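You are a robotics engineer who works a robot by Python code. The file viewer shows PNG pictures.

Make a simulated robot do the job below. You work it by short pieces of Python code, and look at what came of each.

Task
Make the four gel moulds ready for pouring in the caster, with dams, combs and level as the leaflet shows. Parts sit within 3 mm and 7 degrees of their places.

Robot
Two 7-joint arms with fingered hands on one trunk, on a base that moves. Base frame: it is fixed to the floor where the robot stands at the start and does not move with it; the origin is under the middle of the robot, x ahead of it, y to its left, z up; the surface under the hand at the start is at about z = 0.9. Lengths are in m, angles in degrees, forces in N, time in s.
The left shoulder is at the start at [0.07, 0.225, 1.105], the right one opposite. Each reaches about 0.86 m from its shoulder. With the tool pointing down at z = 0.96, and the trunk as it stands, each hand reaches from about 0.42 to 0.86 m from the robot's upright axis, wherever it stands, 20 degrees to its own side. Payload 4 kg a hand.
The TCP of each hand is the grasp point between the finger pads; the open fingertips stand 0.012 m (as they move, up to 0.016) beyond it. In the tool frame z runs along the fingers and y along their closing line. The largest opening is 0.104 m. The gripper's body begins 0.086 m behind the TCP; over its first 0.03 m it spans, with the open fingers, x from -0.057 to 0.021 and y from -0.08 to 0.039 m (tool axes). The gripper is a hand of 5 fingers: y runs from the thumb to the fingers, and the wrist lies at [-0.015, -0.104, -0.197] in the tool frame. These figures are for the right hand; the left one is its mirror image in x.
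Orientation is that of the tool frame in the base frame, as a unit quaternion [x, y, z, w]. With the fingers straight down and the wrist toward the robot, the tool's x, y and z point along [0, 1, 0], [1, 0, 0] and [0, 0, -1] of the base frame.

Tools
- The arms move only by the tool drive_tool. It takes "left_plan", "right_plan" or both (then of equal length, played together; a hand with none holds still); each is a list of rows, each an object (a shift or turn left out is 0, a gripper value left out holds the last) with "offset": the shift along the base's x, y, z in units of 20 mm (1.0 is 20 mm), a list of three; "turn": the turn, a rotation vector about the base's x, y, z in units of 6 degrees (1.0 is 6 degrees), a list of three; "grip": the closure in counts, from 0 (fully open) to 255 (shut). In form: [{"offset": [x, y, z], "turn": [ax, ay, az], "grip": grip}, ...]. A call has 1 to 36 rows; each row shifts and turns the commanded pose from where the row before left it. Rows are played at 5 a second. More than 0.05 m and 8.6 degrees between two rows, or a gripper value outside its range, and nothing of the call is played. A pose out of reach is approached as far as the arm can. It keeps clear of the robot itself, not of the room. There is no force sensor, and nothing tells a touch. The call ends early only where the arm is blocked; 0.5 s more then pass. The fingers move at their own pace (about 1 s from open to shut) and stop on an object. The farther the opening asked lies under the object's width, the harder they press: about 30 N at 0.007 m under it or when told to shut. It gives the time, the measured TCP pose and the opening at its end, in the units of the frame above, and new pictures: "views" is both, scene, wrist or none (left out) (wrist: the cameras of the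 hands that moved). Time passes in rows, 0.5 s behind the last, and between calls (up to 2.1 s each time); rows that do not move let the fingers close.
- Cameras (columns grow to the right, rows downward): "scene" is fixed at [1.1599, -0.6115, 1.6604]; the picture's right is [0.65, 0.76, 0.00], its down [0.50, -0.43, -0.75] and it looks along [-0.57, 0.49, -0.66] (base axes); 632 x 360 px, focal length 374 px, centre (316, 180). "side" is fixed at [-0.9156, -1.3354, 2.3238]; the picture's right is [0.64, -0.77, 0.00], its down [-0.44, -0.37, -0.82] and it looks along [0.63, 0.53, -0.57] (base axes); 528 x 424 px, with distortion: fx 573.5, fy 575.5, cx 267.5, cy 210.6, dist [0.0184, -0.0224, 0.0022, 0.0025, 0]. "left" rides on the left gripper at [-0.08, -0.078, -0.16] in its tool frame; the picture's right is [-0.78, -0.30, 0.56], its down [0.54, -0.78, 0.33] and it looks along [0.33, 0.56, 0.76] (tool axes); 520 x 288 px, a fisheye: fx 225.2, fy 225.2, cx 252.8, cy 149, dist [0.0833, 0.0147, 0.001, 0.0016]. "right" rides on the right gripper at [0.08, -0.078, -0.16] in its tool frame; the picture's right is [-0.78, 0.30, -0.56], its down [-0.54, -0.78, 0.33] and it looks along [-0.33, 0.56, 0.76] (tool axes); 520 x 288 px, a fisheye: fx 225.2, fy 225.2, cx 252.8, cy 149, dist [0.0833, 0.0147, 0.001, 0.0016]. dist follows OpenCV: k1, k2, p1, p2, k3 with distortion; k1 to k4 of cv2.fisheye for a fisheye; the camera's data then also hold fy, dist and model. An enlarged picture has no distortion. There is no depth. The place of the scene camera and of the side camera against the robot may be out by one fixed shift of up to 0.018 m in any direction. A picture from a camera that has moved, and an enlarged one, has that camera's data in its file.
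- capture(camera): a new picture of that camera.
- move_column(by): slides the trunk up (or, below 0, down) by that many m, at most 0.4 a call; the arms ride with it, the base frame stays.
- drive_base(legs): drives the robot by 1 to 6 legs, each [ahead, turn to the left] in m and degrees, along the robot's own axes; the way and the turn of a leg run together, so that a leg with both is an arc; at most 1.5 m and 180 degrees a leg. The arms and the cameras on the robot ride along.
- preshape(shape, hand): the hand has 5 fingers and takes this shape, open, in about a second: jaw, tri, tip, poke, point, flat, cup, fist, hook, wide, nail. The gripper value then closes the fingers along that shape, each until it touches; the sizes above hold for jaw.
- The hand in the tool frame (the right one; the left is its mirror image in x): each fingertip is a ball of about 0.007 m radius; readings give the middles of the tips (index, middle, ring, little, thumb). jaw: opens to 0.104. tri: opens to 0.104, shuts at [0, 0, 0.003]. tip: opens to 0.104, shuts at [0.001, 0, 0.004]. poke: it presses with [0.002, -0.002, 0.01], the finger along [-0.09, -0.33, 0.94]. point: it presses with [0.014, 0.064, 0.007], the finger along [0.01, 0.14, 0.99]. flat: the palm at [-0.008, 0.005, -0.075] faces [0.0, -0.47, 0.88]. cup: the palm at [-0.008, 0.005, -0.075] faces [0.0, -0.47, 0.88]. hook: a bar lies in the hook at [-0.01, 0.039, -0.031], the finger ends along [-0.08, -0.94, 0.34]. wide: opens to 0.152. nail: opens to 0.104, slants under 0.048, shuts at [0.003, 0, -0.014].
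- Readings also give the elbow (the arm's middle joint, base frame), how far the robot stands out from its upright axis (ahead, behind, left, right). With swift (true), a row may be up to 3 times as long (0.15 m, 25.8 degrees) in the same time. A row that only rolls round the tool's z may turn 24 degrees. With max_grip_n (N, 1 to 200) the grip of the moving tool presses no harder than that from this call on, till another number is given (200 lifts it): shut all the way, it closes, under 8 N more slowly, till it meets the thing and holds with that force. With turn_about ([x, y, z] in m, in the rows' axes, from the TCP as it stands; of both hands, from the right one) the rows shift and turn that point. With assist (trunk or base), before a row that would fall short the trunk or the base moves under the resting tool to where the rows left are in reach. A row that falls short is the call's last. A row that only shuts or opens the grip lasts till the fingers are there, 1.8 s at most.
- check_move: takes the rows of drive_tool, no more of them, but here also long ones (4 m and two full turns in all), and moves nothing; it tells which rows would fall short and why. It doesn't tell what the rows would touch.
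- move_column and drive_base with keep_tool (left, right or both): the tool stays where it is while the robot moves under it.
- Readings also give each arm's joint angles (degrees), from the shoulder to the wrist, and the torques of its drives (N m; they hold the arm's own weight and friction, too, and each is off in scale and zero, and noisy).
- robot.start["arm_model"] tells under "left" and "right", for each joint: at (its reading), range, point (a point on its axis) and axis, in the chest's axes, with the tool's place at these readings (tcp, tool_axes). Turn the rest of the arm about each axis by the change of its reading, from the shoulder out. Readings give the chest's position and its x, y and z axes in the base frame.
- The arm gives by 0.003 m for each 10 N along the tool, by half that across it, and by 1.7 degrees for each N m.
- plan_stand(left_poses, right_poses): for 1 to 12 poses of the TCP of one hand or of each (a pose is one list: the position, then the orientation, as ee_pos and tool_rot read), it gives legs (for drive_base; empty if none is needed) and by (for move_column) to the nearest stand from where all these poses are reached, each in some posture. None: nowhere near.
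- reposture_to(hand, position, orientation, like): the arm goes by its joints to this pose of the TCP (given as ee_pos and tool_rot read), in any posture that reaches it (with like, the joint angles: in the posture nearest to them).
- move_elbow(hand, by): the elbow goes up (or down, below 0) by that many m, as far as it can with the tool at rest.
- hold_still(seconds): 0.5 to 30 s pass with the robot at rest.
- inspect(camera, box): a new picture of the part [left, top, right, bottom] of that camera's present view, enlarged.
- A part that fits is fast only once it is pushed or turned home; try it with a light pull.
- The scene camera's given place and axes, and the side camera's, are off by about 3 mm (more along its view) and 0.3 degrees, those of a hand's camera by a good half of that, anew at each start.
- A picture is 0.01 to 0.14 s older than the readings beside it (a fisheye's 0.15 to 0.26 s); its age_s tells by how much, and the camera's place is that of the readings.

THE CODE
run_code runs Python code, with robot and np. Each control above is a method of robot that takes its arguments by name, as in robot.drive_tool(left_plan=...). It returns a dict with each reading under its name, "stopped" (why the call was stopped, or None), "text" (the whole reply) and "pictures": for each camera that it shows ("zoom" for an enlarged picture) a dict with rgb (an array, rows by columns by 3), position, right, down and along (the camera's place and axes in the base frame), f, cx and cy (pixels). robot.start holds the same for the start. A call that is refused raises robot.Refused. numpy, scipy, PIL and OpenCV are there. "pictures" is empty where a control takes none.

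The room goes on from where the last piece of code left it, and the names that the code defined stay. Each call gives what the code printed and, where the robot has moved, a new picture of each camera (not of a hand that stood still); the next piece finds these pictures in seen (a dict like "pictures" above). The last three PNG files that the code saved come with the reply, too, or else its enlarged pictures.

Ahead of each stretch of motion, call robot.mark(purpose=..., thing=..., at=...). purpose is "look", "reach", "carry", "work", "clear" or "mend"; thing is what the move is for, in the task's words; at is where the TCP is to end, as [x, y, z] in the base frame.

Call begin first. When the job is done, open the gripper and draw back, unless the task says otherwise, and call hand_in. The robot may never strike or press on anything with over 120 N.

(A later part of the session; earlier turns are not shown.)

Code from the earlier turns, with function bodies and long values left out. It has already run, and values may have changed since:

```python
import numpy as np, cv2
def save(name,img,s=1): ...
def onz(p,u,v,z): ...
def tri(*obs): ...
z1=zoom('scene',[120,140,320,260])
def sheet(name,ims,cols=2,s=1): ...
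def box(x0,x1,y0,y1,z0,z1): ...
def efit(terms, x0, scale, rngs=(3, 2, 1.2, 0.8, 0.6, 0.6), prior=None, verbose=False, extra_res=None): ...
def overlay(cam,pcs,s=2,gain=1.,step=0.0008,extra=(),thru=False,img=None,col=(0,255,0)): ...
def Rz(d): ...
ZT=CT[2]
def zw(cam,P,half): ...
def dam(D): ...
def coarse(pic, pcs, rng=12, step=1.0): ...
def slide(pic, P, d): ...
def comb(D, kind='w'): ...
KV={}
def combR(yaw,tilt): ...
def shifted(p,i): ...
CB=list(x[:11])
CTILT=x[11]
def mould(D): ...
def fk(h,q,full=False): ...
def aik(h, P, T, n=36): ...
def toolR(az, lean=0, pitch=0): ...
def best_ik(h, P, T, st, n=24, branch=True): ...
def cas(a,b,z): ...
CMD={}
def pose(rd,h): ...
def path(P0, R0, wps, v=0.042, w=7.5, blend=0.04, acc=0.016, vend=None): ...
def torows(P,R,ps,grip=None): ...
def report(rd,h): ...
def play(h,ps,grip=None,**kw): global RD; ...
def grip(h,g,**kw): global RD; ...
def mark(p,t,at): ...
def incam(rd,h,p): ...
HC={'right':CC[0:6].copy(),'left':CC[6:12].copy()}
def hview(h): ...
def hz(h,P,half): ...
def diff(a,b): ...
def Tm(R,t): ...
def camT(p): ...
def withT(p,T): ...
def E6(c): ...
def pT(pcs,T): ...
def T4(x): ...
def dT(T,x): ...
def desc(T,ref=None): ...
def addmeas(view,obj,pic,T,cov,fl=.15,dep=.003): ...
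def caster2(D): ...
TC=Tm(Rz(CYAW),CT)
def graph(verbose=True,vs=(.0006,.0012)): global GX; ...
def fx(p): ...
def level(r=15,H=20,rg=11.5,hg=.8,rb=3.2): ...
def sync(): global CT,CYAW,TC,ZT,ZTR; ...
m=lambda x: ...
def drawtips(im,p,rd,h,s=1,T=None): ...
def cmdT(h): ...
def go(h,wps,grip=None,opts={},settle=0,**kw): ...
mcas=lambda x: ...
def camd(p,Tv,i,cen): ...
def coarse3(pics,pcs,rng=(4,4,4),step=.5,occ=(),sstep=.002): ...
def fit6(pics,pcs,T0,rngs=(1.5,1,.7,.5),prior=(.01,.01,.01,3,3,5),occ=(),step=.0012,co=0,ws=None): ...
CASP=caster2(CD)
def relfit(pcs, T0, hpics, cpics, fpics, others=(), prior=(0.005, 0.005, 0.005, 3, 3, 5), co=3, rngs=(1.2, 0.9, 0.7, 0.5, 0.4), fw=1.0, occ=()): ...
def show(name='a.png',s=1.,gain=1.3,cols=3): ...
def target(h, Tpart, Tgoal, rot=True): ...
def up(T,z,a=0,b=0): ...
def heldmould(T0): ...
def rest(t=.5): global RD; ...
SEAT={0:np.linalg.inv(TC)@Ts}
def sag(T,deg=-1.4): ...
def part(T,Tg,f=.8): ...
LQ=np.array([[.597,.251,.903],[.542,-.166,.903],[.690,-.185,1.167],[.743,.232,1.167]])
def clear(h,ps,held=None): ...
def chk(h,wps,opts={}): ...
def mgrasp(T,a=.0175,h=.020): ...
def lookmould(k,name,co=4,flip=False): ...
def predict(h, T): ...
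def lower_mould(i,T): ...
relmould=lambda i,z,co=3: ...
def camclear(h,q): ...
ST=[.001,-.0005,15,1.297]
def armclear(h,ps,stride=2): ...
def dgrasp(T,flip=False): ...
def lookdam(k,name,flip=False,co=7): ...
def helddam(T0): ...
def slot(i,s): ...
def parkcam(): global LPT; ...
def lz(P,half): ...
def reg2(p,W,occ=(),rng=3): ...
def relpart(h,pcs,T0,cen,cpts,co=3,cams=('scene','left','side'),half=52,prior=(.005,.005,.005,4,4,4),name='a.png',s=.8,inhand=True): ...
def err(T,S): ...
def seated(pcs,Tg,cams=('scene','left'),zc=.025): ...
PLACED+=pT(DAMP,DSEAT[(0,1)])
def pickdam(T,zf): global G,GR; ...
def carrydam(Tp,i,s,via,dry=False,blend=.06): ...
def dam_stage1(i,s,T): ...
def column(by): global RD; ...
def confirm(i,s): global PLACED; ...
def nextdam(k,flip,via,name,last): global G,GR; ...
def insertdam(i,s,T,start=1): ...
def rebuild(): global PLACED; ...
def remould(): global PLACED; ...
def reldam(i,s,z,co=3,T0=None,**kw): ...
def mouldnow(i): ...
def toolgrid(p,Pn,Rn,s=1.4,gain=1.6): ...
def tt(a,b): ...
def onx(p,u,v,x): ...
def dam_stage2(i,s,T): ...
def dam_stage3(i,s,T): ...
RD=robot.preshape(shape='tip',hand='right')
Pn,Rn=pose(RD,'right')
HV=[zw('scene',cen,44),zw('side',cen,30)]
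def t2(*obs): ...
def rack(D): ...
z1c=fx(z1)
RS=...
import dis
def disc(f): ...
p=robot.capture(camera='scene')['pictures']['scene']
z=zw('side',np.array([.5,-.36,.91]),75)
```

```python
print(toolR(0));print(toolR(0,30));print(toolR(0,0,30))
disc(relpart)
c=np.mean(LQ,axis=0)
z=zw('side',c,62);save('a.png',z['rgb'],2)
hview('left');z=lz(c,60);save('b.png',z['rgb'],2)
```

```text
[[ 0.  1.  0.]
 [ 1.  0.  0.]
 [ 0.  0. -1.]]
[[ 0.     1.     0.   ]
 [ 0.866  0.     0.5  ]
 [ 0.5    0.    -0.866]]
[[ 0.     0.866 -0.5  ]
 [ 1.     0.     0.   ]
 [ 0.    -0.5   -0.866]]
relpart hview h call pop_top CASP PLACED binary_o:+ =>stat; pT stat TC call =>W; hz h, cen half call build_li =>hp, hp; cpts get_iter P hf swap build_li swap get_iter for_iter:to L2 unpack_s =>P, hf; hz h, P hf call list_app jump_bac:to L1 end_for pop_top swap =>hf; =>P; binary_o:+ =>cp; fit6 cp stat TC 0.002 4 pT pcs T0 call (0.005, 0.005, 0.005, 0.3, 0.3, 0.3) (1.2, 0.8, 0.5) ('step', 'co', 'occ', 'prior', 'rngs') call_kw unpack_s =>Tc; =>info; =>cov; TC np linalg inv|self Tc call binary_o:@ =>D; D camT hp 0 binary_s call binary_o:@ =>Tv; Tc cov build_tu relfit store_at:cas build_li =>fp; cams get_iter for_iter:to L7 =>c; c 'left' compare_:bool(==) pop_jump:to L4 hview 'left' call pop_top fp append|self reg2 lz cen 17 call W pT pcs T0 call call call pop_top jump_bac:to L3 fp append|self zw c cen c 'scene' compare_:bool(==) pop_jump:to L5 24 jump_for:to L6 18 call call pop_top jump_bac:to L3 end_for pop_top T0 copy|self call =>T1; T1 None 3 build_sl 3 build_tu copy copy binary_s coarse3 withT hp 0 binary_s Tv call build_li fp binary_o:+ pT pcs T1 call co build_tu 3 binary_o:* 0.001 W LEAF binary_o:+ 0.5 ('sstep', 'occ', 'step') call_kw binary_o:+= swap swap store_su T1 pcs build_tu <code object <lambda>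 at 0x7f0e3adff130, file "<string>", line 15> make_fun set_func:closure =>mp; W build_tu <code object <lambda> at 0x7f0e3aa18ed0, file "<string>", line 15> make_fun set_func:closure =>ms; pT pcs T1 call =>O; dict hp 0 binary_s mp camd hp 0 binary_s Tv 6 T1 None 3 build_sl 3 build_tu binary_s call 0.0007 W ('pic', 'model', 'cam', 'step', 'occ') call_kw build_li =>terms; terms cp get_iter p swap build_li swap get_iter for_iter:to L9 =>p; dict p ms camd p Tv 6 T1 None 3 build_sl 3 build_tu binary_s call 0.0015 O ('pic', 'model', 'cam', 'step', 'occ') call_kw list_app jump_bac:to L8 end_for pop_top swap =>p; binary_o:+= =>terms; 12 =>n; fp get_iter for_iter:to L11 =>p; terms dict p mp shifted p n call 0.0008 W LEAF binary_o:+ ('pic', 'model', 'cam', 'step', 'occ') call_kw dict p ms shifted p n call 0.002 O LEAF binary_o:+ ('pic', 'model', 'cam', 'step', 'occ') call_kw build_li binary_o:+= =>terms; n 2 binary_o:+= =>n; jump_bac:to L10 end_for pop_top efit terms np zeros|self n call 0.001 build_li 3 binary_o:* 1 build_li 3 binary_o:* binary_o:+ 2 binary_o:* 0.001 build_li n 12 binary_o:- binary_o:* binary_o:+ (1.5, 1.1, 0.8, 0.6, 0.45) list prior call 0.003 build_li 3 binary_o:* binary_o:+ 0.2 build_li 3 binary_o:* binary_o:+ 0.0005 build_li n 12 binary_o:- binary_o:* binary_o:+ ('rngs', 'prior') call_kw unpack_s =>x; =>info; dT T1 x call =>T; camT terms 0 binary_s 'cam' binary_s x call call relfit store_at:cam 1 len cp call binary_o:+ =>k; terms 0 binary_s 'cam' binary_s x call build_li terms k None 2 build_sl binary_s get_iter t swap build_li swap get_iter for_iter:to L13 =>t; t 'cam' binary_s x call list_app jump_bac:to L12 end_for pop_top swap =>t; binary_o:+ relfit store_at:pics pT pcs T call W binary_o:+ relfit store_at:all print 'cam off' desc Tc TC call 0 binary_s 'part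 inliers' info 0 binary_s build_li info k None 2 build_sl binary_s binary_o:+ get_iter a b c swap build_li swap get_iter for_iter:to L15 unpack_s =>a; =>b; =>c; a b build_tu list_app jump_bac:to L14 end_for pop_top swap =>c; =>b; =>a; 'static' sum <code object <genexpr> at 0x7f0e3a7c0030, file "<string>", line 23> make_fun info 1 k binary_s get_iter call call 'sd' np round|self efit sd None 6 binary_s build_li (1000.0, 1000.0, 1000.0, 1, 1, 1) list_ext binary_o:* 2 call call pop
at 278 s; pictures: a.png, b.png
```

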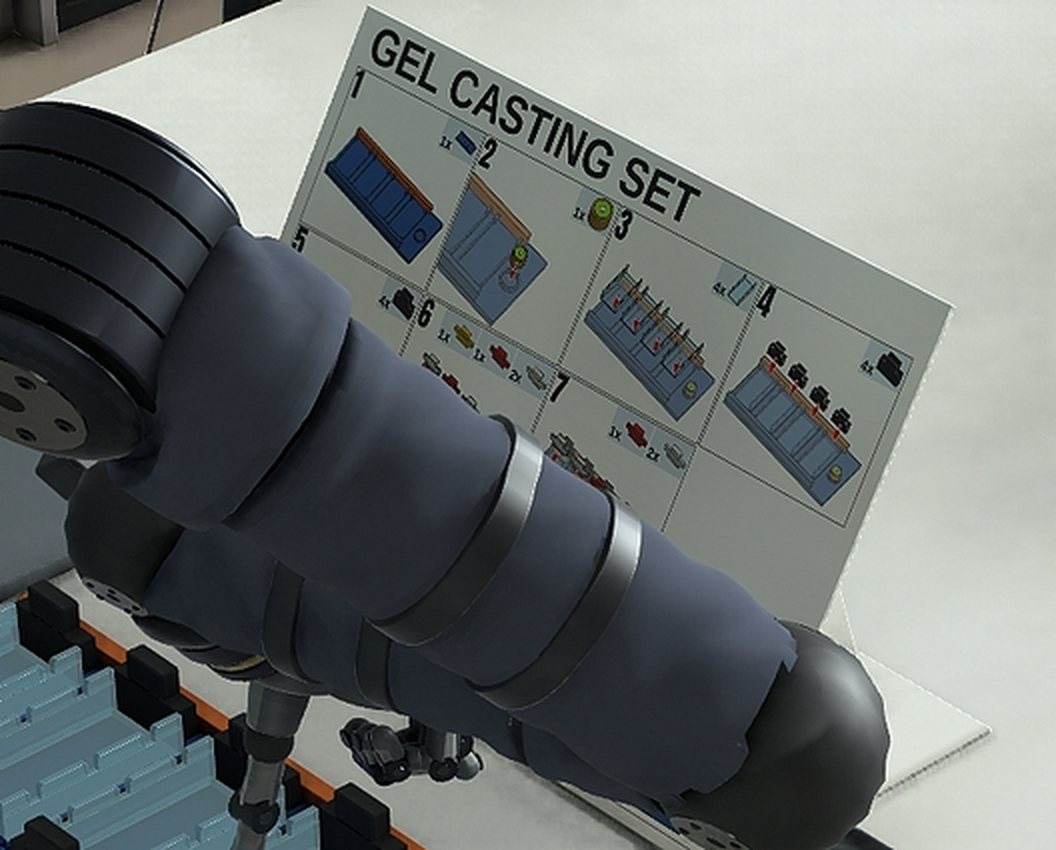

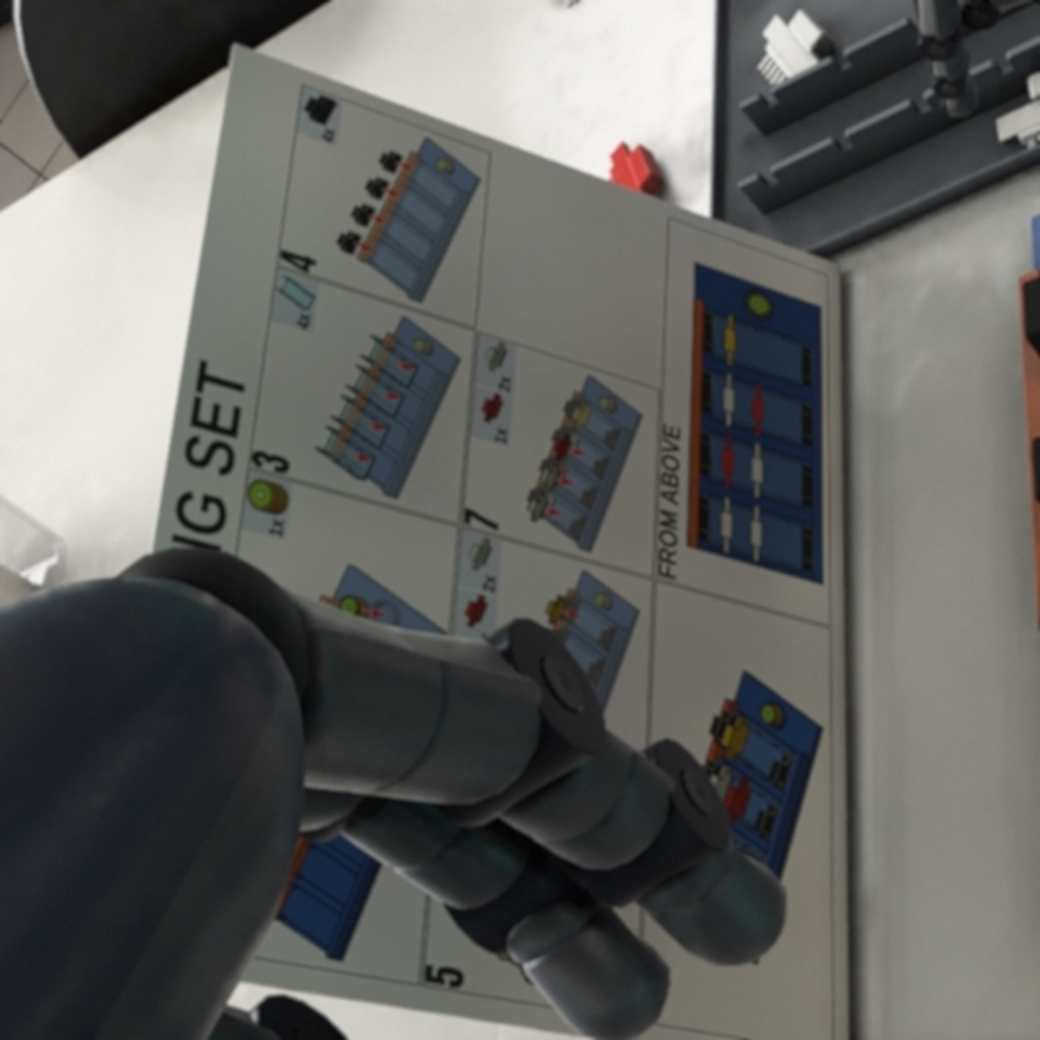

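```python
COMBP={k:comb(CB,k) for k in 'wry'}
K0=dict(y1=(.287,-.290,90.6,ZTR),w1=(.415,-.181,-95.6,ZTR),r1=(.501,-.399,-161,ZTR),w2=(.552,-.320,-159,ZTR),r2=(.667,-.305,-168.5,ZT),w3=(.581,-.536,-72.7,ZT),w4=(.677,-.502,-94.5,ZT))
def lying(k,x,y,psi,zs,tilt=CTILT):
    R=combR(psi,tilt);V=np.vstack(COMBP[k[0]])@R.T
    return Tm(R,[x,y,zs-V[:,2].min()])
print(CTILT,[ (k,KV[k]) for k in KV] if isinstance(KV,dict) else KV)
V=np.vstack(COMBP['w'])
for t in (9,10,10.5,11,11.5,12):
    Z=(V@combR(0,t).T)[:,2];print(t,Z[V[:,2]>12e-3].min(),Z[V[:,2]<-.01].min())
disc(best_ik);disc(fit6)
print(ST)
```

```text
6.0838, 145.8662, 144.8588, ..., 181.0854, 180.8694, 180.758 ],
       [146.0169, 145.7222, 144.6876, ..., 180.9823, 180.7625, 180.5052]], shape=(425, 528), dtype=float32)]}]), ('y2', [{'position': array([ 1.1552, -0.6093,  1.6554]), 'right': array([0.6514, 0.7587, 0.0005]), 'down': array([ 0.5013, -0.4299, -0.751 ]), 'along': array([-0.5696,  0.4894, -0.6603]), 'f': 4539.1, 'cx': -340.3, 'cy': -1114.4, 'age_s': 0.035, 'rgb': array([[[215, 218, 209],
        [214, 217, 210],
        [212, 215, 209],
        ...,
        [205, 206, 201],
        [206, 208, 202],
        [205, 207, 201]],

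       [[214, 216, 208],
        [214, 217, 210],
        [215, 217, 211],
        ...,
        [204, 206, 200],
        [204, 207, 200],
        [205, 207, 201]],

       [[214, 216, 210],
        [215, 217, 210],
        [214, 215, 209],
        ...,
        [204, 207, 200],
        [204, 207, 201],
        [205, 207, 201]],

       ...,

       [[214, 216, 209],
        [214, 216, 209],
        [216, 217, 211],
        ...,
        [209, 209, 203],
        [210, 210, 204],
        [209, 211, 204]],

       [[213, 215, 208],
        [214, 215, 209],
        [214, 214, 208],
        ...,
        [210, 210, 203],
        [209, 209, 202],
        [210, 211, 204]],

       [[212, 215, 207],
        [214, 215, 208],
        [216, 217, 211],
        ...,
        [209, 209, 203],
        [211, 212, 204],
        [208, 210, 201]]], shape=(360, 632, 3), dtype=uint8), '_g': [array([[185.6371, 185.3451, 185.0926, ..., 181.3883, 181.6491, 181.5903],
       [185.4774, 185.472 , 185.5138, ..., 181.2593, 181.3331, 181.4881],
       [185.4413, 185.5484, 185.5807, ..., 181.3363, 181.3281, 181.5437],
       ...,
       [185.4795, 185.6275, 186.0822, ..., 183.3947, 183.4242, 183.4292],
       [185.0701, 185.3836, 185.761 , ..., 183.4578, 183.4969, 183.4407],
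       [184.814 , 185.368 , 185.8758, ..., 183.4471, 183.6071, 183.2181]], shape=(360, 632), dtype=float32), array([[186.8252, 186.5664, 186.2773, ..., 182.0142, 182.4948, 182.4697],
       [186.4591, 186.5226, 186.4236, ..., 182.1665, 182.3828, 182.4189],
       [186.2407, 186.3563, 186.1668, ..., 182.3311, 182.3887, 182.4065],
       ...,
       [186.2085, 186.2391, 186.5571, ..., 183.5145, 183.6061, 183.9006],
       [185.9045, 185.9173, 186.1077, ..., 183.5784, 183.6851, 183.9284],
       [185.82  , 185.9389, 186.3224, ..., 183.6151, 183.9634, 183.881 ]], shape=(360, 632), dtype=float32), array([[183.2858, 183.5309, 183.6378, ..., 179.6504, 179.916 , 179.8553],
       [183.2388, 183.5785, 183.7896, ..., 179.516 , 179.644 , 179.7704],
       [183.5426, 183.5981, 183.5667, ..., 179.521 , 179.7056, 179.8558],
       ...,
       [183.3495, 183.4644, 183.9314, ..., 180.8046, 180.8738, 181.032 ],
       [182.9166, 183.1566, 183.5681, ..., 180.7419, 180.674 , 180.7789],
       [182.6074, 183.0361, 183.7249, ..., 180.8125, 180.6949, 180.2797]], shape=(360, 632), dtype=float32)]}, {'position': array([-0.9192, -1.3319,  2.3195]), 'right': array([ 0.6426, -0.7662, -0.0006]), 'down': array([-0.4404, -0.3687, -0.8186]), 'along': array([ 0.627 ,  0.5263, -0.5743]), 'f': 8426.7, 'cx': -682.7, 'cy': 374.9, 'age_s': 0.021, 'rgb': array([[[188, 193, 187],
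        [186, 191, 185],
        [186, 191, 185],
        ...,
        [185, 189, 181],
        [184, 188, 180],
        [185, 188, 180]],

       [[187, 193, 186],
        [188, 193, 187],
        [185, 191, 184],
        ...,
        [184, 189, 181],
        [184, 188, 180],
        [183, 188, 180]],

       [[185, 191, 184],
        [186, 192, 185],
        [186, 192, 184],
        ...,
        [183, 188, 180],
        [183, 188, 180],
        [182, 187, 179]],

       ...,

       [[209, 215, 206],
        [210, 216, 207],
        [209, 214, 206],
        ...,
        [ 49,  50,  51],
        [ 48,  49,  50],
        [ 49,  50,  51]],

       [[209, 216, 206],
        [210, 216, 207],
        [210, 215, 206],
        ...,
        [ 47,  50,  50],
        [ 49,  52,  52],
        [ 47,  50,  50]],

       [[210, 216, 206],
        [209, 215, 206],
        [209, 215, 206],
        ...,
        [ 47,  50,  49],
        [ 47,  50,  50],
        [ 47,  50,  50]]], shape=(425, 528, 3), dtype=uint8), '_g': [array([[173.793 , 173.396 , 173.0803, ..., 172.5072, 172.354 , 172.4216],
       [173.5193, 173.4529, 173.1329, ..., 172.2467, 172.0932, 171.9253],
       [172.9579, 173.1142, 173.1335, ..., 171.9018, 171.6796, 171.424 ],
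       ...,
       [183.4078, 183.4935, 183.4572, ...,  90.6821,  91.184 ,  91.3233],
       [183.4083, 183.5216, 183.5117, ...,  90.7906,  91.2043,  90.9277],
       [183.5387, 183.4084, 183.4118, ...,  90.4875,  90.6244,  90.4965]], shape=(425, 528), dtype=float32), array([[176.1146, 175.693 , 175.5064, ..., 174.3759, 174.1348, 174.0417],
       [176.0604, 175.9082, 175.7546, ..., 174.2843, 174.09  , 173.9646],
       [175.6338, 175.7562, 175.8263, ..., 174.069 , 173.884 , 173.6646],
       ...,
       [186.0158, 185.9863, 185.75  , ...,  92.1645,  92.4546,  92.5534],
       [186.1395, 186.0504, 185.8248, ...,  93.1652,  93.3968,  93.1193],
       [186.1544, 185.9587, 185.9542, ...,  93.2141,  93.1765,  93.044 ]], shape=(425, 528), dtype=float32), array([[173.3411, 172.9455, 172.6955, ..., 170.8339, 170.4979, 170.3984],
       [173.0658, 172.9809, 172.6251, ..., 170.7395, 170.4521, 170.3197],
       [172.5023, 172.6065, 172.4583, ..., 170.5012, 170.2418, 170.0167],
       ...,
       [182.1163, 182.1843, 182.0303, ...,  92.6352,  93.1086,  93.2169],
       [182.0468, 182.1614, 182.0098, ...,  93.0601,  93.5329,  93.2986],
       [181.9926, 182.0292, 182.0412, ...,  92.6671,  93.0416,  93.0458]], shape=(425, 528), dtype=float32)]}])]
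9 -0.0036139908733264603 -0.0028593497664757732
10 -0.0033730075496869604 -0.0030999079410582624
10.5 -0.0032521259934726286 -0.0032198374989011644
11 -0.003130996775272771 -0.003339521853652422
11.5 -0.003009629119546332 -0.003458951890885037
12 -0.002888032268910184 -0.0035781185155392865
best_ik Rz st 2 binary_s call =>Rb; np array|self st 0 binary_s st 1 binary_s st 3 binary_s build_li call =>c; aik h, Rb T np array|self P call c binary_o:- binary_o:@ Rb T T binary_o:@ n call =>r; r get_iter a swap build_li swap get_iter for_iter:to L7 =>a, a; 2 binary_s 2 binary_s st 3 binary_s binary_o:+ 1.02 compare_:bool(>) pop_jump:to L2 jump_bac:to L1 a 2 binary_s 1 binary_s h 'left' compare_:bool(==) pop_jump:to L3 1 jump_for:to L4 -1 binary_o:* 0.2 compare_:bool(>) pop_jump:to L5 a 2 binary_s 0 binary_s 0.27 compare_:bool(>) pop_jump:to L5 jump_bac:to L1 branch to_bool pop_jump:to L6 a 1 binary_s 5 binary_s 0 compare_:bool(<) pop_jump:to L6 jump_bac:to L1 a list_app jump_bac:to L1 end_for pop_top =>r; =>a; r to_bool pop_jump:to L8 return_c:(-99, None) max r <code object <lambda> at 0x7f0e3a9ca170, file "<string>", line 53> make_fun ('key',) call_kw =>a, a; 0 binary_s a 1 binary_s build_tu return_v swap pop_top swap =>a; reraise

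fit6 T0 copy|self call =>T0; np any|self co call to_bool pop_jump:to L5 T0 None 3 build_sl 3 build_tu copy copy binary_s coarse3 pics pT pcs T0 call np ndim|self co call to_bool pop_jump:to L1 co jump_for:to L2 co build_tu 3 binary_o:* occ np max|self co call 4 compare_:bool(<=) pop_jump:to L3 0.5 jump_for:to L4 0.7 ('occ', 'step') call_kw binary_o:+= swap swap store_su T0 pcs build_tu <code object <lambda> at 0x7f0e3adffb30, file "<string>", line 27> make_fun set_func:closure =>m; efit enumerate pics call get_iter i p swap build_li swap get_iter for_iter:to L9 unpack_s =>i, p; dict p, m occ, step ws pop_jump:to L7 1 jump_for:to L8 ws, i binary_s ('pic', 'model', 'occ', 'step', 'w') call_kw list_app jump_bac:to L6 end_for pop_top swap =>p; =>i; np zeros|self 6 call 0.001 build_li 3 binary_o:* 1 build_li 3 binary_o:* binary_o:+ rngs list prior call ('rngs', 'prior') call_kw unpack_s =>x, info; dT T0 x call info np linalg inv|self efit H call build_tu return_v swap pop_top swap =>p; =>i; reraise

[0.001, -0.0005, 15, 1.434]
at 278 s; pictures: none, as the robot has not moved
```

```python
CTILT=10.55
KP={};ims=[]
def fitlying(k,pics,g,co=(5,5,0.01),occ=()):
    x0,y0,ps,zs=g;pcs=COMBP[k[0]]
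    T=lying(k,x0,y0,ps,zs);d=coarse3(pics,pT(pcs,T),co,occ=occ,sstep=.001);x0+=d[0];y0+=d[1]
    m_=lambda x:pT(pcs,lying(k,x0+x[0],y0+x[1],ps+x[2],zs+x[3]))
    x,info=efit([dict(pic=p,model=m_,step=.0008,occ=occ) for p in pics],np.zeros(4),[.001,.001,1,.001],rngs=(1.5,1.1,.8,.5),prior=[.005,.005,5,.002])
    g=(x0+x[0],y0+x[1],ps+x[2],zs+x[3]);print(k,np.round(g,4),[(a,b) for a,b,c in info]);return g
for k,g in K0.items():
    c=np.array([g[0],g[1],g[3]+.005]);pics=[zw('scene',c,22),zw('side',c,17)]
    KP[k]=fitlying(k,pics,g)
    ims+=[overlay(p,pT(COMBP[k[0]],lying(k,*KP[k])),1,1.2,step=.0015,col=(0,255,0)) for p in pics]
sheet('a.png',ims,4,.9)
```

```text
y1 [ 0.2862 -0.2902 90.6094  0.9052] [(528, 559), (409, 557)]
w1 [  0.4133  -0.1806 -97.1025   0.9056] [(475, 727), (498, 717)]
r1 [   0.5021   -0.3998 -160.9775    0.9076] [(575, 627), (147, 522)]
w2 [   0.5524   -0.3204 -159.2354    0.9067] [(763, 810), (134, 672)]
r2 [   0.6656   -0.305  -168.5811    0.9005] [(574, 631), (426, 516)]
w3 [  0.5808  -0.5368 -72.9903   0.9032] [(655, 732), (439, 745)]
w4 [  0.673   -0.5036 -94.6039   0.9024] [(321, 738), (604, 716)]
at 278 s; pictures: none, as the robot has not moved
```

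View /tmp/a.png

```text
The path /tmp/a.png does not exist. Please provide a valid path.
```

```python
import os;print(os.getcwd(),[i.shape if hasattr(i,'shape') else i.size for i in ims][:2])
from PIL import Image
print(Image.open('a.png').size)
sheet('a.png',[crop_ for crop_ in ims],4,.7);print(Image.open('a.png').size)
```

```text
/workdir/runs/start0 [(360, 632, 3), (425, 528, 3)]
(2275, 1530)
(1769, 1190)
at 278 s; pictures: a.png
```

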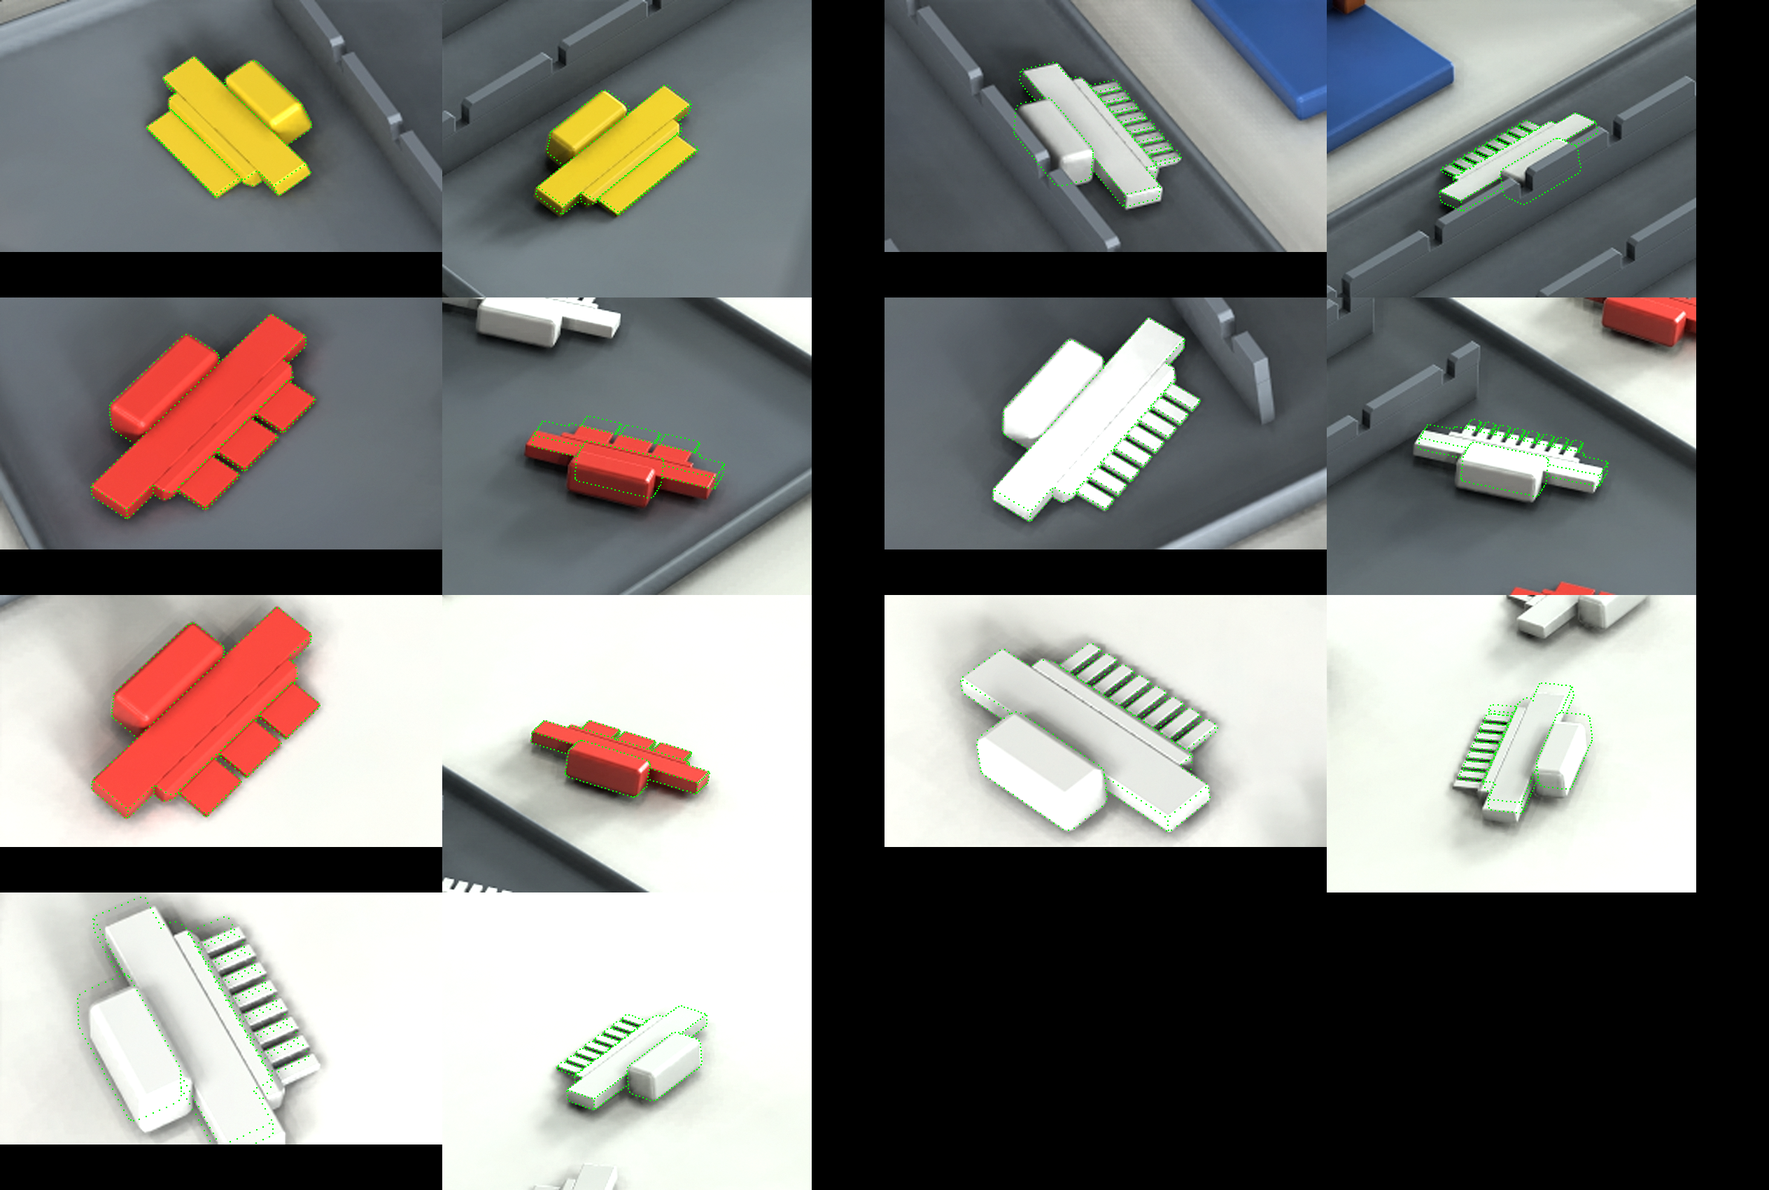

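```python
ims=[];KZ={}
for k,g in K0.items():
    c=np.array([g[0],g[1],g[3]+.005]);pics=[zw('scene',c,24),zw('side',c,17)];KZ[k]=pics
    for p in pics: fitlying(k,[p],g,co=(7,7,.01))
    x0,y0,ps,zs=g;pcs=COMBP[k[0]];d=coarse3(pics,pT(pcs,lying(k,*g)),(6,6,6),sstep=.001)
    KP[k]=fitlying(k,pics,(x0+d[0],y0+d[1],ps,zs+d[2]),co=(1,1,.01));print()
```

```text
y1 [ 0.2884 -0.291  90.5558  0.9073] [(512, 559)]
y1 [ 0.284  -0.2912 90.6114  0.9065] [(492, 557)]
y1 [ 0.2855 -0.2899 90.6027  0.9047] [(521, 559), (494, 557)]

w1 [  0.4151  -0.1811 -97.5741   0.9062] [(589, 727)]
w1 [  0.4121  -0.1817 -97.1706   0.9069] [(498, 717)]
w1 [  0.4139  -0.1802 -97.3203   0.905 ] [(565, 727), (483, 717)]

r1 [   0.5011   -0.3994 -160.9483    0.9066] [(587, 627)]
r1 [   0.4965   -0.4004 -161.2563    0.907 ] [(457, 522)]
r1 [   0.4991   -0.3987 -161.0773    0.9044] [(587, 627), (431, 522)]

w2 [   0.5526   -0.3205 -159.2599    0.9071] [(741, 810)]
w2 [   0.5478   -0.3213 -159.4995    0.9072] [(585, 672)]
w2 [   0.5505   -0.3195 -159.3578    0.9045] [(737, 810), (575, 672)]

r2 [   0.6668   -0.3058 -168.4725    0.9023] [(577, 631)]
r2 [   0.6641   -0.306  -168.871     0.9018] [(434, 519)]
r2 [   0.6656   -0.305  -168.576     0.9005] [(572, 631), (424, 516)]

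w3 [  0.5795  -0.5366 -72.8731   0.9016] [(652, 732)]
w3 [  0.576   -0.5375 -72.8913   0.9024] [(644, 752)]
w3 [  0.5784  -0.5364 -73.0125   0.9002] [(668, 732), (618, 745)]

w4 [  0.6766  -0.5028 -94.5939   0.902 ] [(654, 740)]
w4 [  0.6732  -0.5035 -94.6279   0.9022] [(602, 716)]
w4 [  0.6754  -0.5025 -94.6345   0.9002] [(666, 740), (590, 716)]
at 278 s; pictures: 1077_zoom.png, 1078_zoom.png, 1079_zoom.png
```

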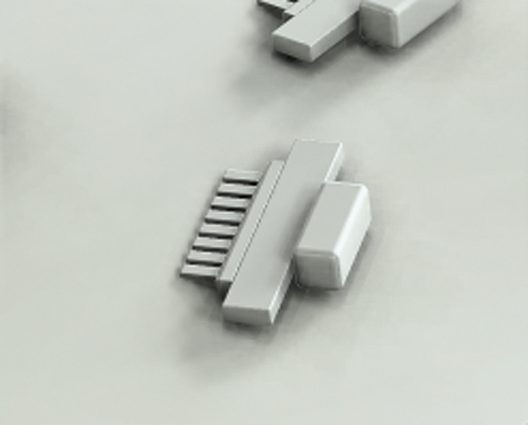

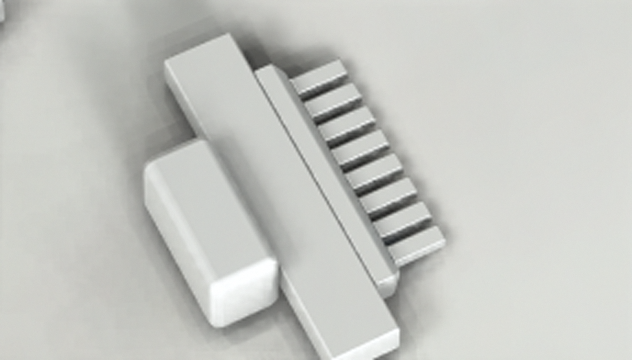

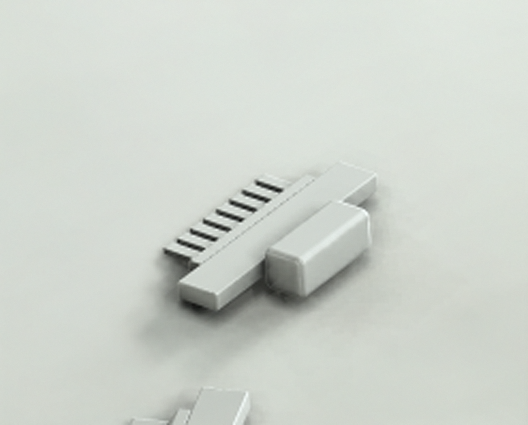

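```python
for k in KP:
    x,y,ps,zs=KP[k];KP[k]=(x,y,ps,K0[k][3])
BALL=np.array([-.0004,0,.0035])
GC=np.array([-.001,0,.0192])
def cgrasp(T,beta,flip=False,gc=None):
    gc=GC if gc is None else gc
    ps=np.degrees(np.arctan2(T[1,1],T[0,1]))
    R=toolR(ps+180,-beta) if flip else toolR(ps,beta)
    return (T@np.r_[gc,1])[:3]-R@BALL,R
def cslot(i,row): return TC@SEAT[i]@Tm(np.eye(3),[.035 if row==6 else 0,0,.019])
def cplace(T,PR,S):
    N=S@np.linalg.inv(T)@Tm(PR[1],PR[0]);return N[:3,3],N[:3,:3]
def mg(P,R,st=None):
    m,q=best_ik('right',P,R,ST if st is None else st);return round(float(m)),(None if q is None else np.round(q).astype(int).tolist())
T=lying('y1',*KP['y1']);PR=cgrasp(T,33,True);print('y1 pick',mg(*PR))
S=cslot(3,6)
for nm,S_ in(('toward robot',S@Tm(Rz(180),[0,0,0])),('away',S)):
  for S2 in(S,S@Tm(Rz(180),[0,0,0])):
    pass
for S2 in(S,S@Tm(Rz(180),[0,0,0])):
    P,R=cplace(T,PR,S2);print('tool y',R[:,1],'z',R[:,2])
    for hd in(0,15,30,45,60):
        print(hd,[mg(P,R,[0,0,hd,cz])[0] for cz in(1.1,1.2,1.3,1.434)],[round(best_ik('right',P,R,[0,0,hd,cz],branch=False)[0]) for cz in(1.1,1.2,1.3,1.434)])
for k,i,row,b in(('r1',1,6,35),('w2',2,6,35),('w3',0,6,38),('w4',0,7,38),('r2',2,7,30),('w1',1,7,0)):
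    T=lying(k,*KP[k]);PR=cgrasp(T,b);P,R=cplace(T,cgrasp(T,b or 35),cslot(i,row))
    print(k,[mg(*PR,[0,0,15,cz])[0] for cz in(1.1,1.2,1.3,1.38,1.434)],[mg(P,R,[0,0,15,cz])[0] for cz in(1.1,1.2,1.3,1.38,1.434)],mg(*PR)[1],mg(P,R)[1])
print(RD['right_joint angles'],[j['range'] for j in robot.start['arm_model']['right']['joints']] if 'joints' in robot.start['arm_model']['right'] else robot.start['arm_model']['right'].keys())
```

```text
y1 pick (23, [-32, 42, -38, 121, -39, -86, 65])
tool y [-0.1303 -0.9915 -0.0031] z [ 0.7117 -0.0914 -0.6965]
0 [10, 5, 7, 9] [10, 5, 7, 9]
15 [16, 16, 10, 8] [16, 16, 10, 8]
30 [6, 10, 9, 9] [6, 10, 9, 9]
45 [-6, 0, 4, 10] [-6, 0, 4, 10]
60 [-17, -9, 3, 12] [-17, -9, 3, 12]
tool y [0.1303 0.9915 0.0031] z [-0.7124  0.0958 -0.6952]
0 [32, 37, 39, 38] [32, 37, 39, 40]
15 [33, 40, 42, 43] [33, 40, 42, 46]
30 [29, 33, 41, 44] [29, 33, 41, 51]
45 [22, 22, 30, 44] [22, 26, 36, 58]
60 [20, 25, 19, 25] [20, 25, 35, 53]
r1 [3, 9, 21, 33, 38] [9, 13, 22, 33, 42] [-28, 17, 21, 100, -14, -41, 102] [36, 24, -93, 102, -20, -59, 24]
w2 [5, 11, 23, 35, 45] [-4, 0, 11, 23, 32] [-19, 25, 1, 99, -21, -53, 119] [-17, 10, -29, 112, -8, -37, -48]
w3 [-99, -99, -99, -99, -99] [25, 28, 36, 35, 34] None [41, 11, -93, 89, -12, -58, 24]
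w4 [31, 15, -99, -99, -99] [23, 25, 33, 33, 32] None [31, 9, -85, 92, -18, -60, 16]
r2 [20, 26, 31, 43, 46] [-9, -3, 9, 22, 32] [10, 30, -18, 76, -15, -66, 127] [-18, 16, -40, 112, -30, -35, -26]
w1 [-11, -7, 4, 17, 26] [7, 10, 19, 31, 40] [32, 63, -94, 118, -6, -68, 114] [37, 22, -99, 104, -22, -65, 29]
[27.6, 47.3, -79.9, 132.9, -0.2, -102.8, 107.4] dict_keys(['at', 'range', 'point', 'axis', 'slides', 'tcp', 'tool_axes'])
at 278 s; pictures: none, as the robot has not moved
```

```python
print(robot.start['arm_model']['right']['range'])
disc(aik)
T=lying('y1',*KP['y1'])
for b in(25,33):
  PR=cgrasp(T,b,True);P,R=cplace(T,PR,cslot(3,6)@Tm(Rz(0),[0,0,0]));print(R[:,1],R[:,2])
  for hd,cz in((15,1.434),(15,1.3),(15,1.2),(0,1.434),(30,1.434)):
    Rb=Rz(hd);c=np.array([0,0,cz]);r=aik('right',Rb.T@(P-c),Rb.T@R,24);r=sorted(r,key=lambda a:-a[0])[:3]
    print(b,hd,cz,[(round(a[0]),np.round(a[1]).astype(int).tolist(),np.round(a[2],2).tolist()) for a in r])
```

```text
[[-66.0, 170.0], [-23.0, 147.0], [-147.0, 147.0], [2.0, 144.0], [-164.0, 164.0], [-115.0, 115.0], [-172.0, 172.0]]
aik AM h binary_s =>m; np array|self m 'point' binary_s call =>pt; np array|self m 'axis' binary_s call =>ax, ax; np linalg norm|self ax 1 ('axis',) call_kw None None build_sl None build_tu binary_s binary_o:/= =>ax; np array|self m 'at' binary_s call =>at; np array|self m 'range' binary_s call =>rg; np array|self m 'tool_axes' binary_s call T =>T0, pt; 1 binary_s =>S, pt; 3 binary_s =>E0, pt; 5 binary_s =>W0; T np linalg inv|self T0 call binary_o:@ =>Rt, P; Rt, W0 np array|self m 'tcp' binary_s call binary_o:- binary_o:@ binary_o:+ =>W; np linalg norm|self E0, S binary_o:- call =>l1; np linalg norm|self W0, E0 binary_o:- call =>l2; np linalg norm|self W, S binary_o:- call =>d; d l1 l2 binary_o:+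 0.002 binary_o:- compare_:bool(>) pop_jump:to L1 build_li return_v <code object rot at 0x7f0e3aa04b70, file "<string>", line 19> make_fun =>rot; np arccos|self E0, S binary_o:- W0, E0 binary_o:- binary_o:@ l1 binary_o:/ l2 binary_o:/ call =>b0; np arccos|self np clip|self d d binary_o:* l1, l1 binary_o:* binary_o:- l2 l2 binary_o:* binary_o:- 2 l1 binary_o:* l2 binary_o:* binary_o:/ -1 1 call call =>b; at 3 binary_s np degrees|self b b0 binary_o:- call binary_o:+ =>q4; rot ax 3 binary_s b b0 binary_o:- call =>R4; E0 R4 W0, E0 binary_o:- binary_o:@ binary_o:+ =>W1; <code object frame at 0x7f0e3be539f0, file "<string>", line 22> make_fun =>frame; frame W1 S binary_o:- E0, S binary_o:- call =>F0; W, S binary_o:- d binary_o:/ =>u; frame W, S binary_o:- np array|self build_li (0, 0, -1.0) list_ext call call =>F; rot build_tu <code object dec at 0x5644e06d99c0, file "<string>", line 25> make_fun set_func:closure =>dec; build_li =>res; np arange|self n call 2 binary_o:* np pi binary_o:* n binary_o:/ get_iter extended for_iter:to L8 =>sw; rot u sw call F binary_o:@ F0 T binary_o:@ =>Rs; dec Rs build_li ax None 3 binary_s list_ext call_int:INTRINSIC_LIST_TO_TUPLE call_fun get_iter for_iter:to L7 =>s; s at None 3 binary_s binary_o:+ 180 binary_o:+ 360 binary_o:% 180 binary_o:- =>s; np minimum|self s rg None 3 build_sl 0 build_tu binary_s binary_o:- rg None 3 build_sl 1 build_tu binary_s s binary_o:- call min|self call =>ms; ms -25 compare_:bool(<) pop_jump:to L4 jump_bac:to L3 dec Rs R4 binary_o:@ T Rt binary_o:@ build_li ax 4 None binary_s list_ext call_int:INTRINSIC_LIST_TO_TUPLE call_fun get_iter for_iter:to L6 =>w; np r_ s q4 w at 4 None binary_s binary_o:+ 180 binary_o:+ 360 binary_o:% 180 binary_o:- build_tu binary_s =>q; np minimum|self q rg None None build_sl 0 build_tu binary_s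 binary_o:- rg None None build_sl 1 build_tu binary_s q binary_o:- call min|self call =>mg; res append|self mg q S Rs E0, S binary_o:- binary_o:@ binary_o:+ W build_tu call pop_top jump_bac:to L5 end_for pop_top jump_bac:to L3 end_for pop_top extended jump_bac:to L2 end_for pop_top res return_v

[-0.1303 -0.9915 -0.0031] [ 0.8008 -0.1034 -0.5899]
25 15 1.434 [(14, [-8, -5, -40, 87, 111, 101, -11], [0.04, -0.18, -0.33]), (9, [-14, -14, -30, 87, 100, 91, -14], [0.01, -0.14, -0.31]), (6, [-14, -14, -30, 87, -80, -91, 166], [0.01, -0.14, -0.31])]
25 15 1.3 [(6, [-17, -17, -35, 111, 93, 98, -36], [-0.0, -0.12, -0.3]), (6, [-17, -17, -35, 111, -87, -98, 144], [-0.0, -0.12, -0.3]), (6, [87, -8, -137, 111, 79, -109, -103], [0.39, -0.17, -0.03])]
25 15 1.2 [(12, [110, -11, -133, 122, -85, 101, 76], [0.38, -0.15, 0.1]), (12, [110, -11, -133, 122, 95, -101, -104], [0.38, -0.15, 0.1]), (3, [119, -20, -138, 122, -78, 88, 74], [0.34, -0.1, 0.13])]
25 0 1.434 [(12, [-4, -11, -49, 78, 109, 96, -13], [0.06, -0.15, -0.32]), (10, [3, -6, -60, 78, 121, 105, -9], [0.1, -0.18, -0.33]), (6, [61, -16, -140, 78, 52, -109, -124], [0.34, -0.12, -0.16])]
25 30 1.434 [(12, [-20, -11, -21, 96, 103, 95, -11], [-0.02, -0.16, -0.31]), (9, [-15, -1, -31, 96, 113, 106, -8], [0.0, -0.21, -0.32]), (5, [62, 8, -137, 96, 62, -110, -100], [0.35, -0.26, -0.17])]
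[-0.1303 -0.9915 -0.0031] [ 0.7117 -0.0914 -0.6965]
33 15 1.434 [(12, [-8, -6, -38, 91, 115, 103, -20], [0.04, -0.18, -0.33]), (12, [-8, -6, -38, 91, -65, -103, 160], [0.04, -0.18, -0.33]), (8, [66, -1, -135, 91, 60, -107, -117], [0.36, -0.2, -0.15])]
33 15 1.3 [(10, [90, -4, -134, 113, 81, -105, -110], [0.4, -0.19, -0.01]), (10, [90, -4, -134, 113, -99, 105, 70], [0.4, -0.19, -0.01]), (5, [98, -13, -142, 113, -91, 92, 71], [0.39, -0.14, 0.03])]
33 15 1.2 [(16, [113, -7, -131, 123, -83, 97, 67], [0.38, -0.17, 0.11]), (16, [113, -7, -131, 123, 97, -97, -113], [0.38, -0.17, 0.11]), (7, [122, -16, -137, 123, -76, 84, 65], [0.34, -0.12, 0.15])]
33 0 1.434 [(11, [-4, -12, -47, 81, 114, 98, -22], [0.06, -0.14, -0.32]), (11, [-4, -12, -47, 81, -66, -98, 158], [0.06, -0.14, -0.32]), (9, [65, -14, -136, 81, -125, 106, 51], [0.35, -0.13, -0.15])]
33 30 1.434 [(10, [-19, -13, -19, 100, 107, 95, -21], [-0.02, -0.15, -0.31]), (10, [-19, -13, -19, 100, -73, -95, 159], [-0.02, -0.15, -0.31]), (9, [-15, -2, -28, 100, 117, 106, -16], [0.0, -0.2, -0.32])]
at 278 s; pictures: none, as the robot has not moved
```

```python
def back(PR,d,upz=0): return PR[0]-PR[1][:,2]*d+[0,0,upz],PR[1]
def lookcomb(k,name='a.png',co=5,zsd=.001):
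    hview('right');T=lying(k,*KP[k]);c=(T@[0,0,.005,1])[:3]
    p=hz('right',c,55);x0,y0,ps,zs=KP[k];pcs=COMBP[k[0]]
    d=coarse3([p],pT(pcs,T),(co,co,.01),sstep=.001);x0+=d[0];y0+=d[1]
    m_=lambda x:pT(pcs,lying(k,x0+x[0],y0+x[1],ps+x[2],zs+x[3]))
    out=[]
    for sd in(.005,zsd*.1):
        x,info=efit([dict(pic=p,model=m_,step=.0007)],np.zeros(4),[.001,.001,1,.001],rngs=(1.5,1.1,.8,.5),prior=[.005,.005,5,sd])
        g=(x0+x[0],y0+x[1],ps+x[2],zs+x[3]);print(k,np.round(g,4),'d',np.round((np.array(g)-KP[k])*[1e3,1e3,1,1e3],1),[(a,b) for a,b,c in info]);out.append(g)
    im=overlay(p,pT(pcs,lying(k,*g)),2,1.2,step=.0015)
    im=drawtips(im,p,RD,'right',2)
    sheet(name,[im],1,1)
    return out
T=lying('r1',*KP['r1']);PR=cgrasp(T,33);H=back(PR,.02,.018)
wps=[(np.array([.43,-.25,1.02]),toolR(-40,15)),H]
chk('right',wps,dict(blend=.08))
disc(drawtips)
```

```text
leaflet clearance (0.143, 2, 1)
11 rows: every row is in reach
drawtips T pop_jump:to L1 tipsw rd, h call jump_for:to L2 pT np array|self rd, h '_fingertips' binary_o:+ binary_s call build_li T call 0 binary_s =>Q; Q build_li (0, 1, 4) list_ext binary_s get_iter for_iter:to L4 =>P; proj p, P call s binary_o:* unpack_s =>u, v; cv2 circle|self im int u call int v call build_tu int s, p 'f' binary_s binary_o:* 0.007 binary_o:* P, p 'position' binary_s binary_o:- p 'along' binary_s binary_o:@ binary_o:/ call (255, 255, 0) 1 call pop_top jump_bac:to L3 end_for pop_top im return_v
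at 278 s; pictures: scene, side
```

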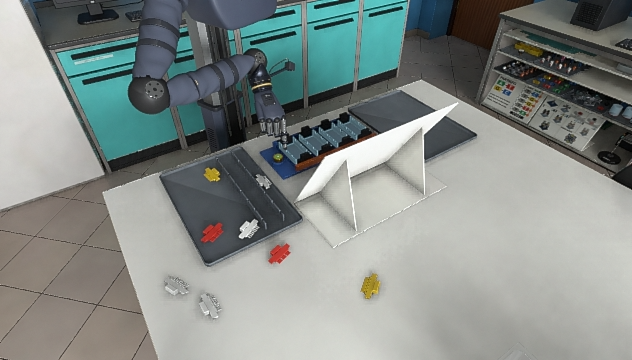

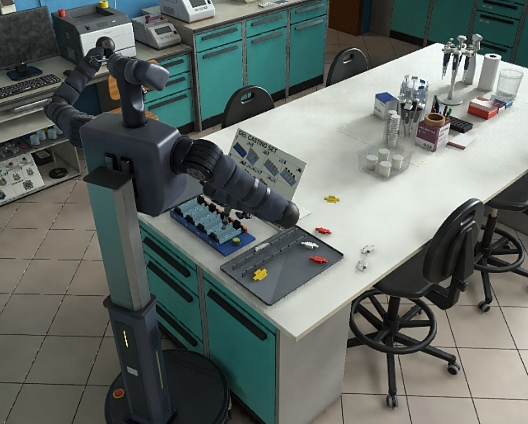

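```python
mark('reach','red comb',PR[0])
go('right',wps,grip={2:155},opts=dict(blend=.08),settle=3,max_grip_n=12)
print(np.round(np.array(RD['right_fingertips'])*1000,1).tolist(),RD['right_finger_gap'])
o=lookcomb('r1')
```

```text
right t 281.1 stop None P [ 0.4693 -0.41    0.9547] err [-0.4 -1.2  2.1] [-0.14  0.11  0.13] gap 0.0414 q [-25.2, 74.5, -31.4, 108.8, -11.1, -61.2, 171.9] chest 1.4328
[[-0.3, 27.8, 5.3], [-9.5, -3.9, -47.4], [-24.9, -6.9, -55.4], [-36.8, -8.2, -62.3], [0.5, -28.0, 3.0]] 0.0414
r1 [   0.4973   -0.3974 -161.2208    0.9058] d [-1.8  1.3 -0.1 -0.8] [(551, 675)]
r1 [   0.4971   -0.3972 -161.2279    0.9066] d [-2.   1.5 -0.2 -0. ] [(527, 675)]
at 281 s; pictures: scene, right, side, a.png
```

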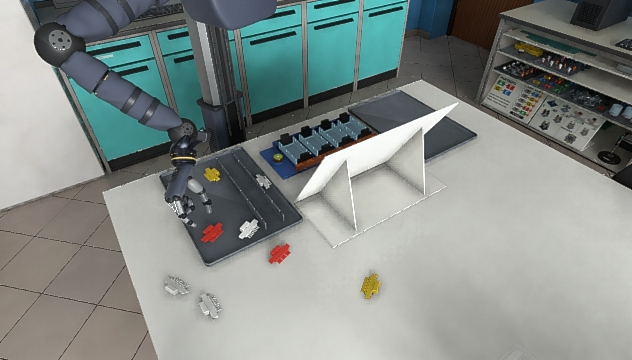

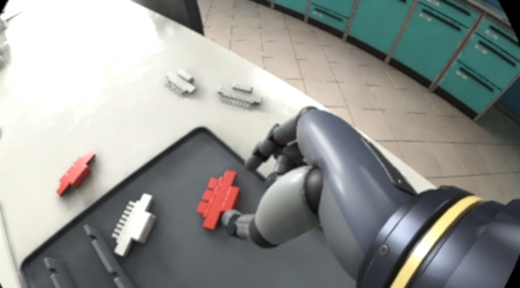

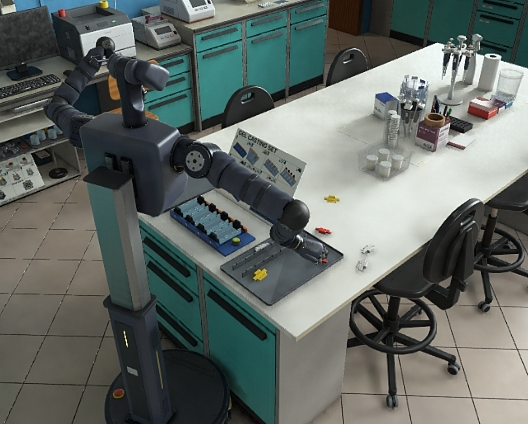

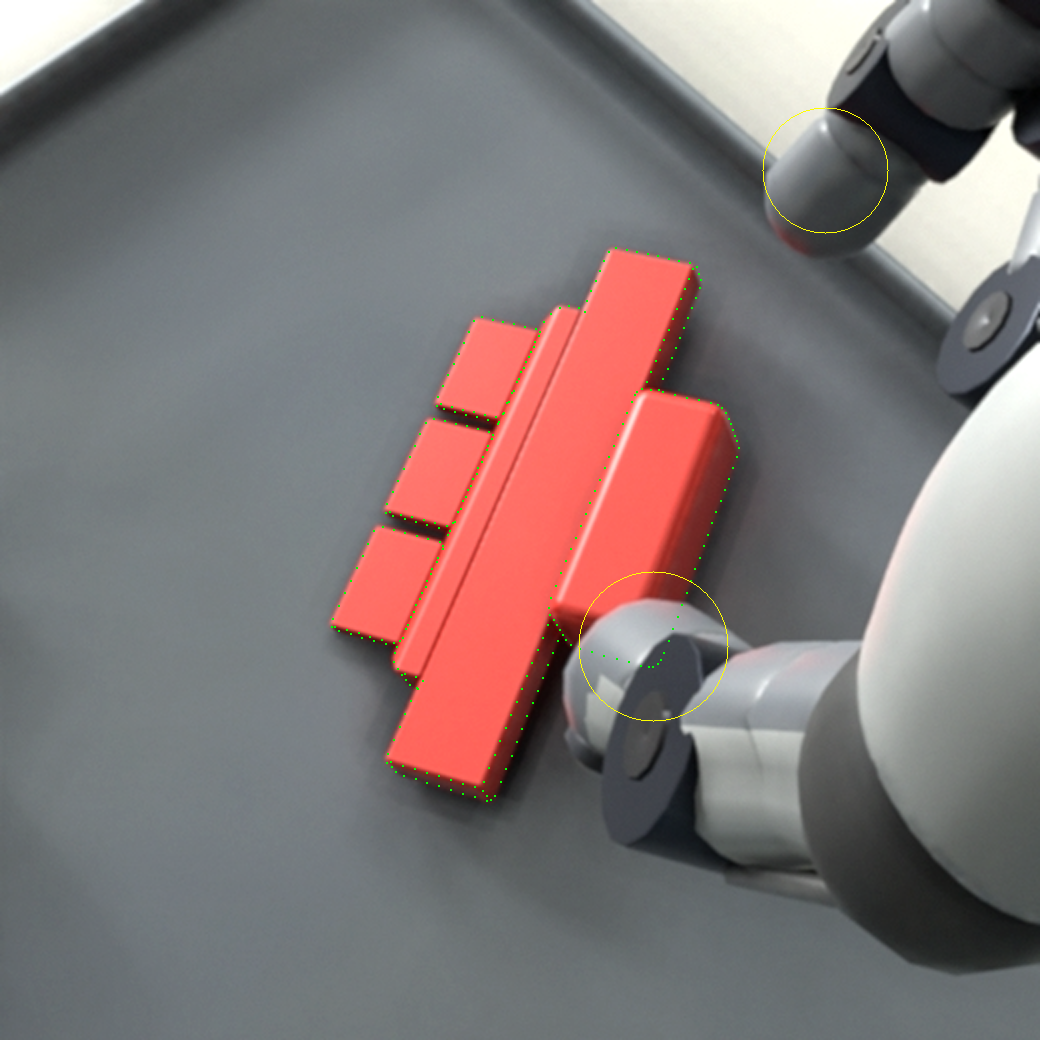

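```python
r=robot.capture(camera='right');print(r.keys())
RD=rest();print(RD['right_ee_pos'],CMD['right'][0],RD['right_joint angles'],RD['right_elbow']);report(RD,'right')
o=lookcomb('r1')
print(HC['right'])
```

```text
dict_keys(['stopped', 'text', 'taken', 'pictures'])
[0.4694, -0.4099, 0.9547] [ 0.4697 -0.4088  0.9526] [-25.2, 74.6, -31.4, 108.9, -11.1, -61.2, 171.8] [0.1842, -0.5106, 1.3385]
right t 281.6 stop None P [ 0.4694 -0.4099  0.9547] err [-0.3 -1.1  2.1] [-0.14  0.11  0.13] gap 0.0414 q [-25.2, 74.6, -31.4, 108.9, -11.1, -61.2, 171.8] chest 1.4328
r1 [   0.4982   -0.3973 -161.2002    0.9056] d [-0.9  1.5 -0.1 -0.9] [(565, 675)]
r1 [   0.498    -0.397  -161.2163    0.9066] d [-1.1  1.7 -0.1 -0. ] [(521, 675)]
[ 0.0038  0.0019 -0.0001  0.0004  0.0002 -0.0014]
at 282 s; pictures: scene, side, a.png
```

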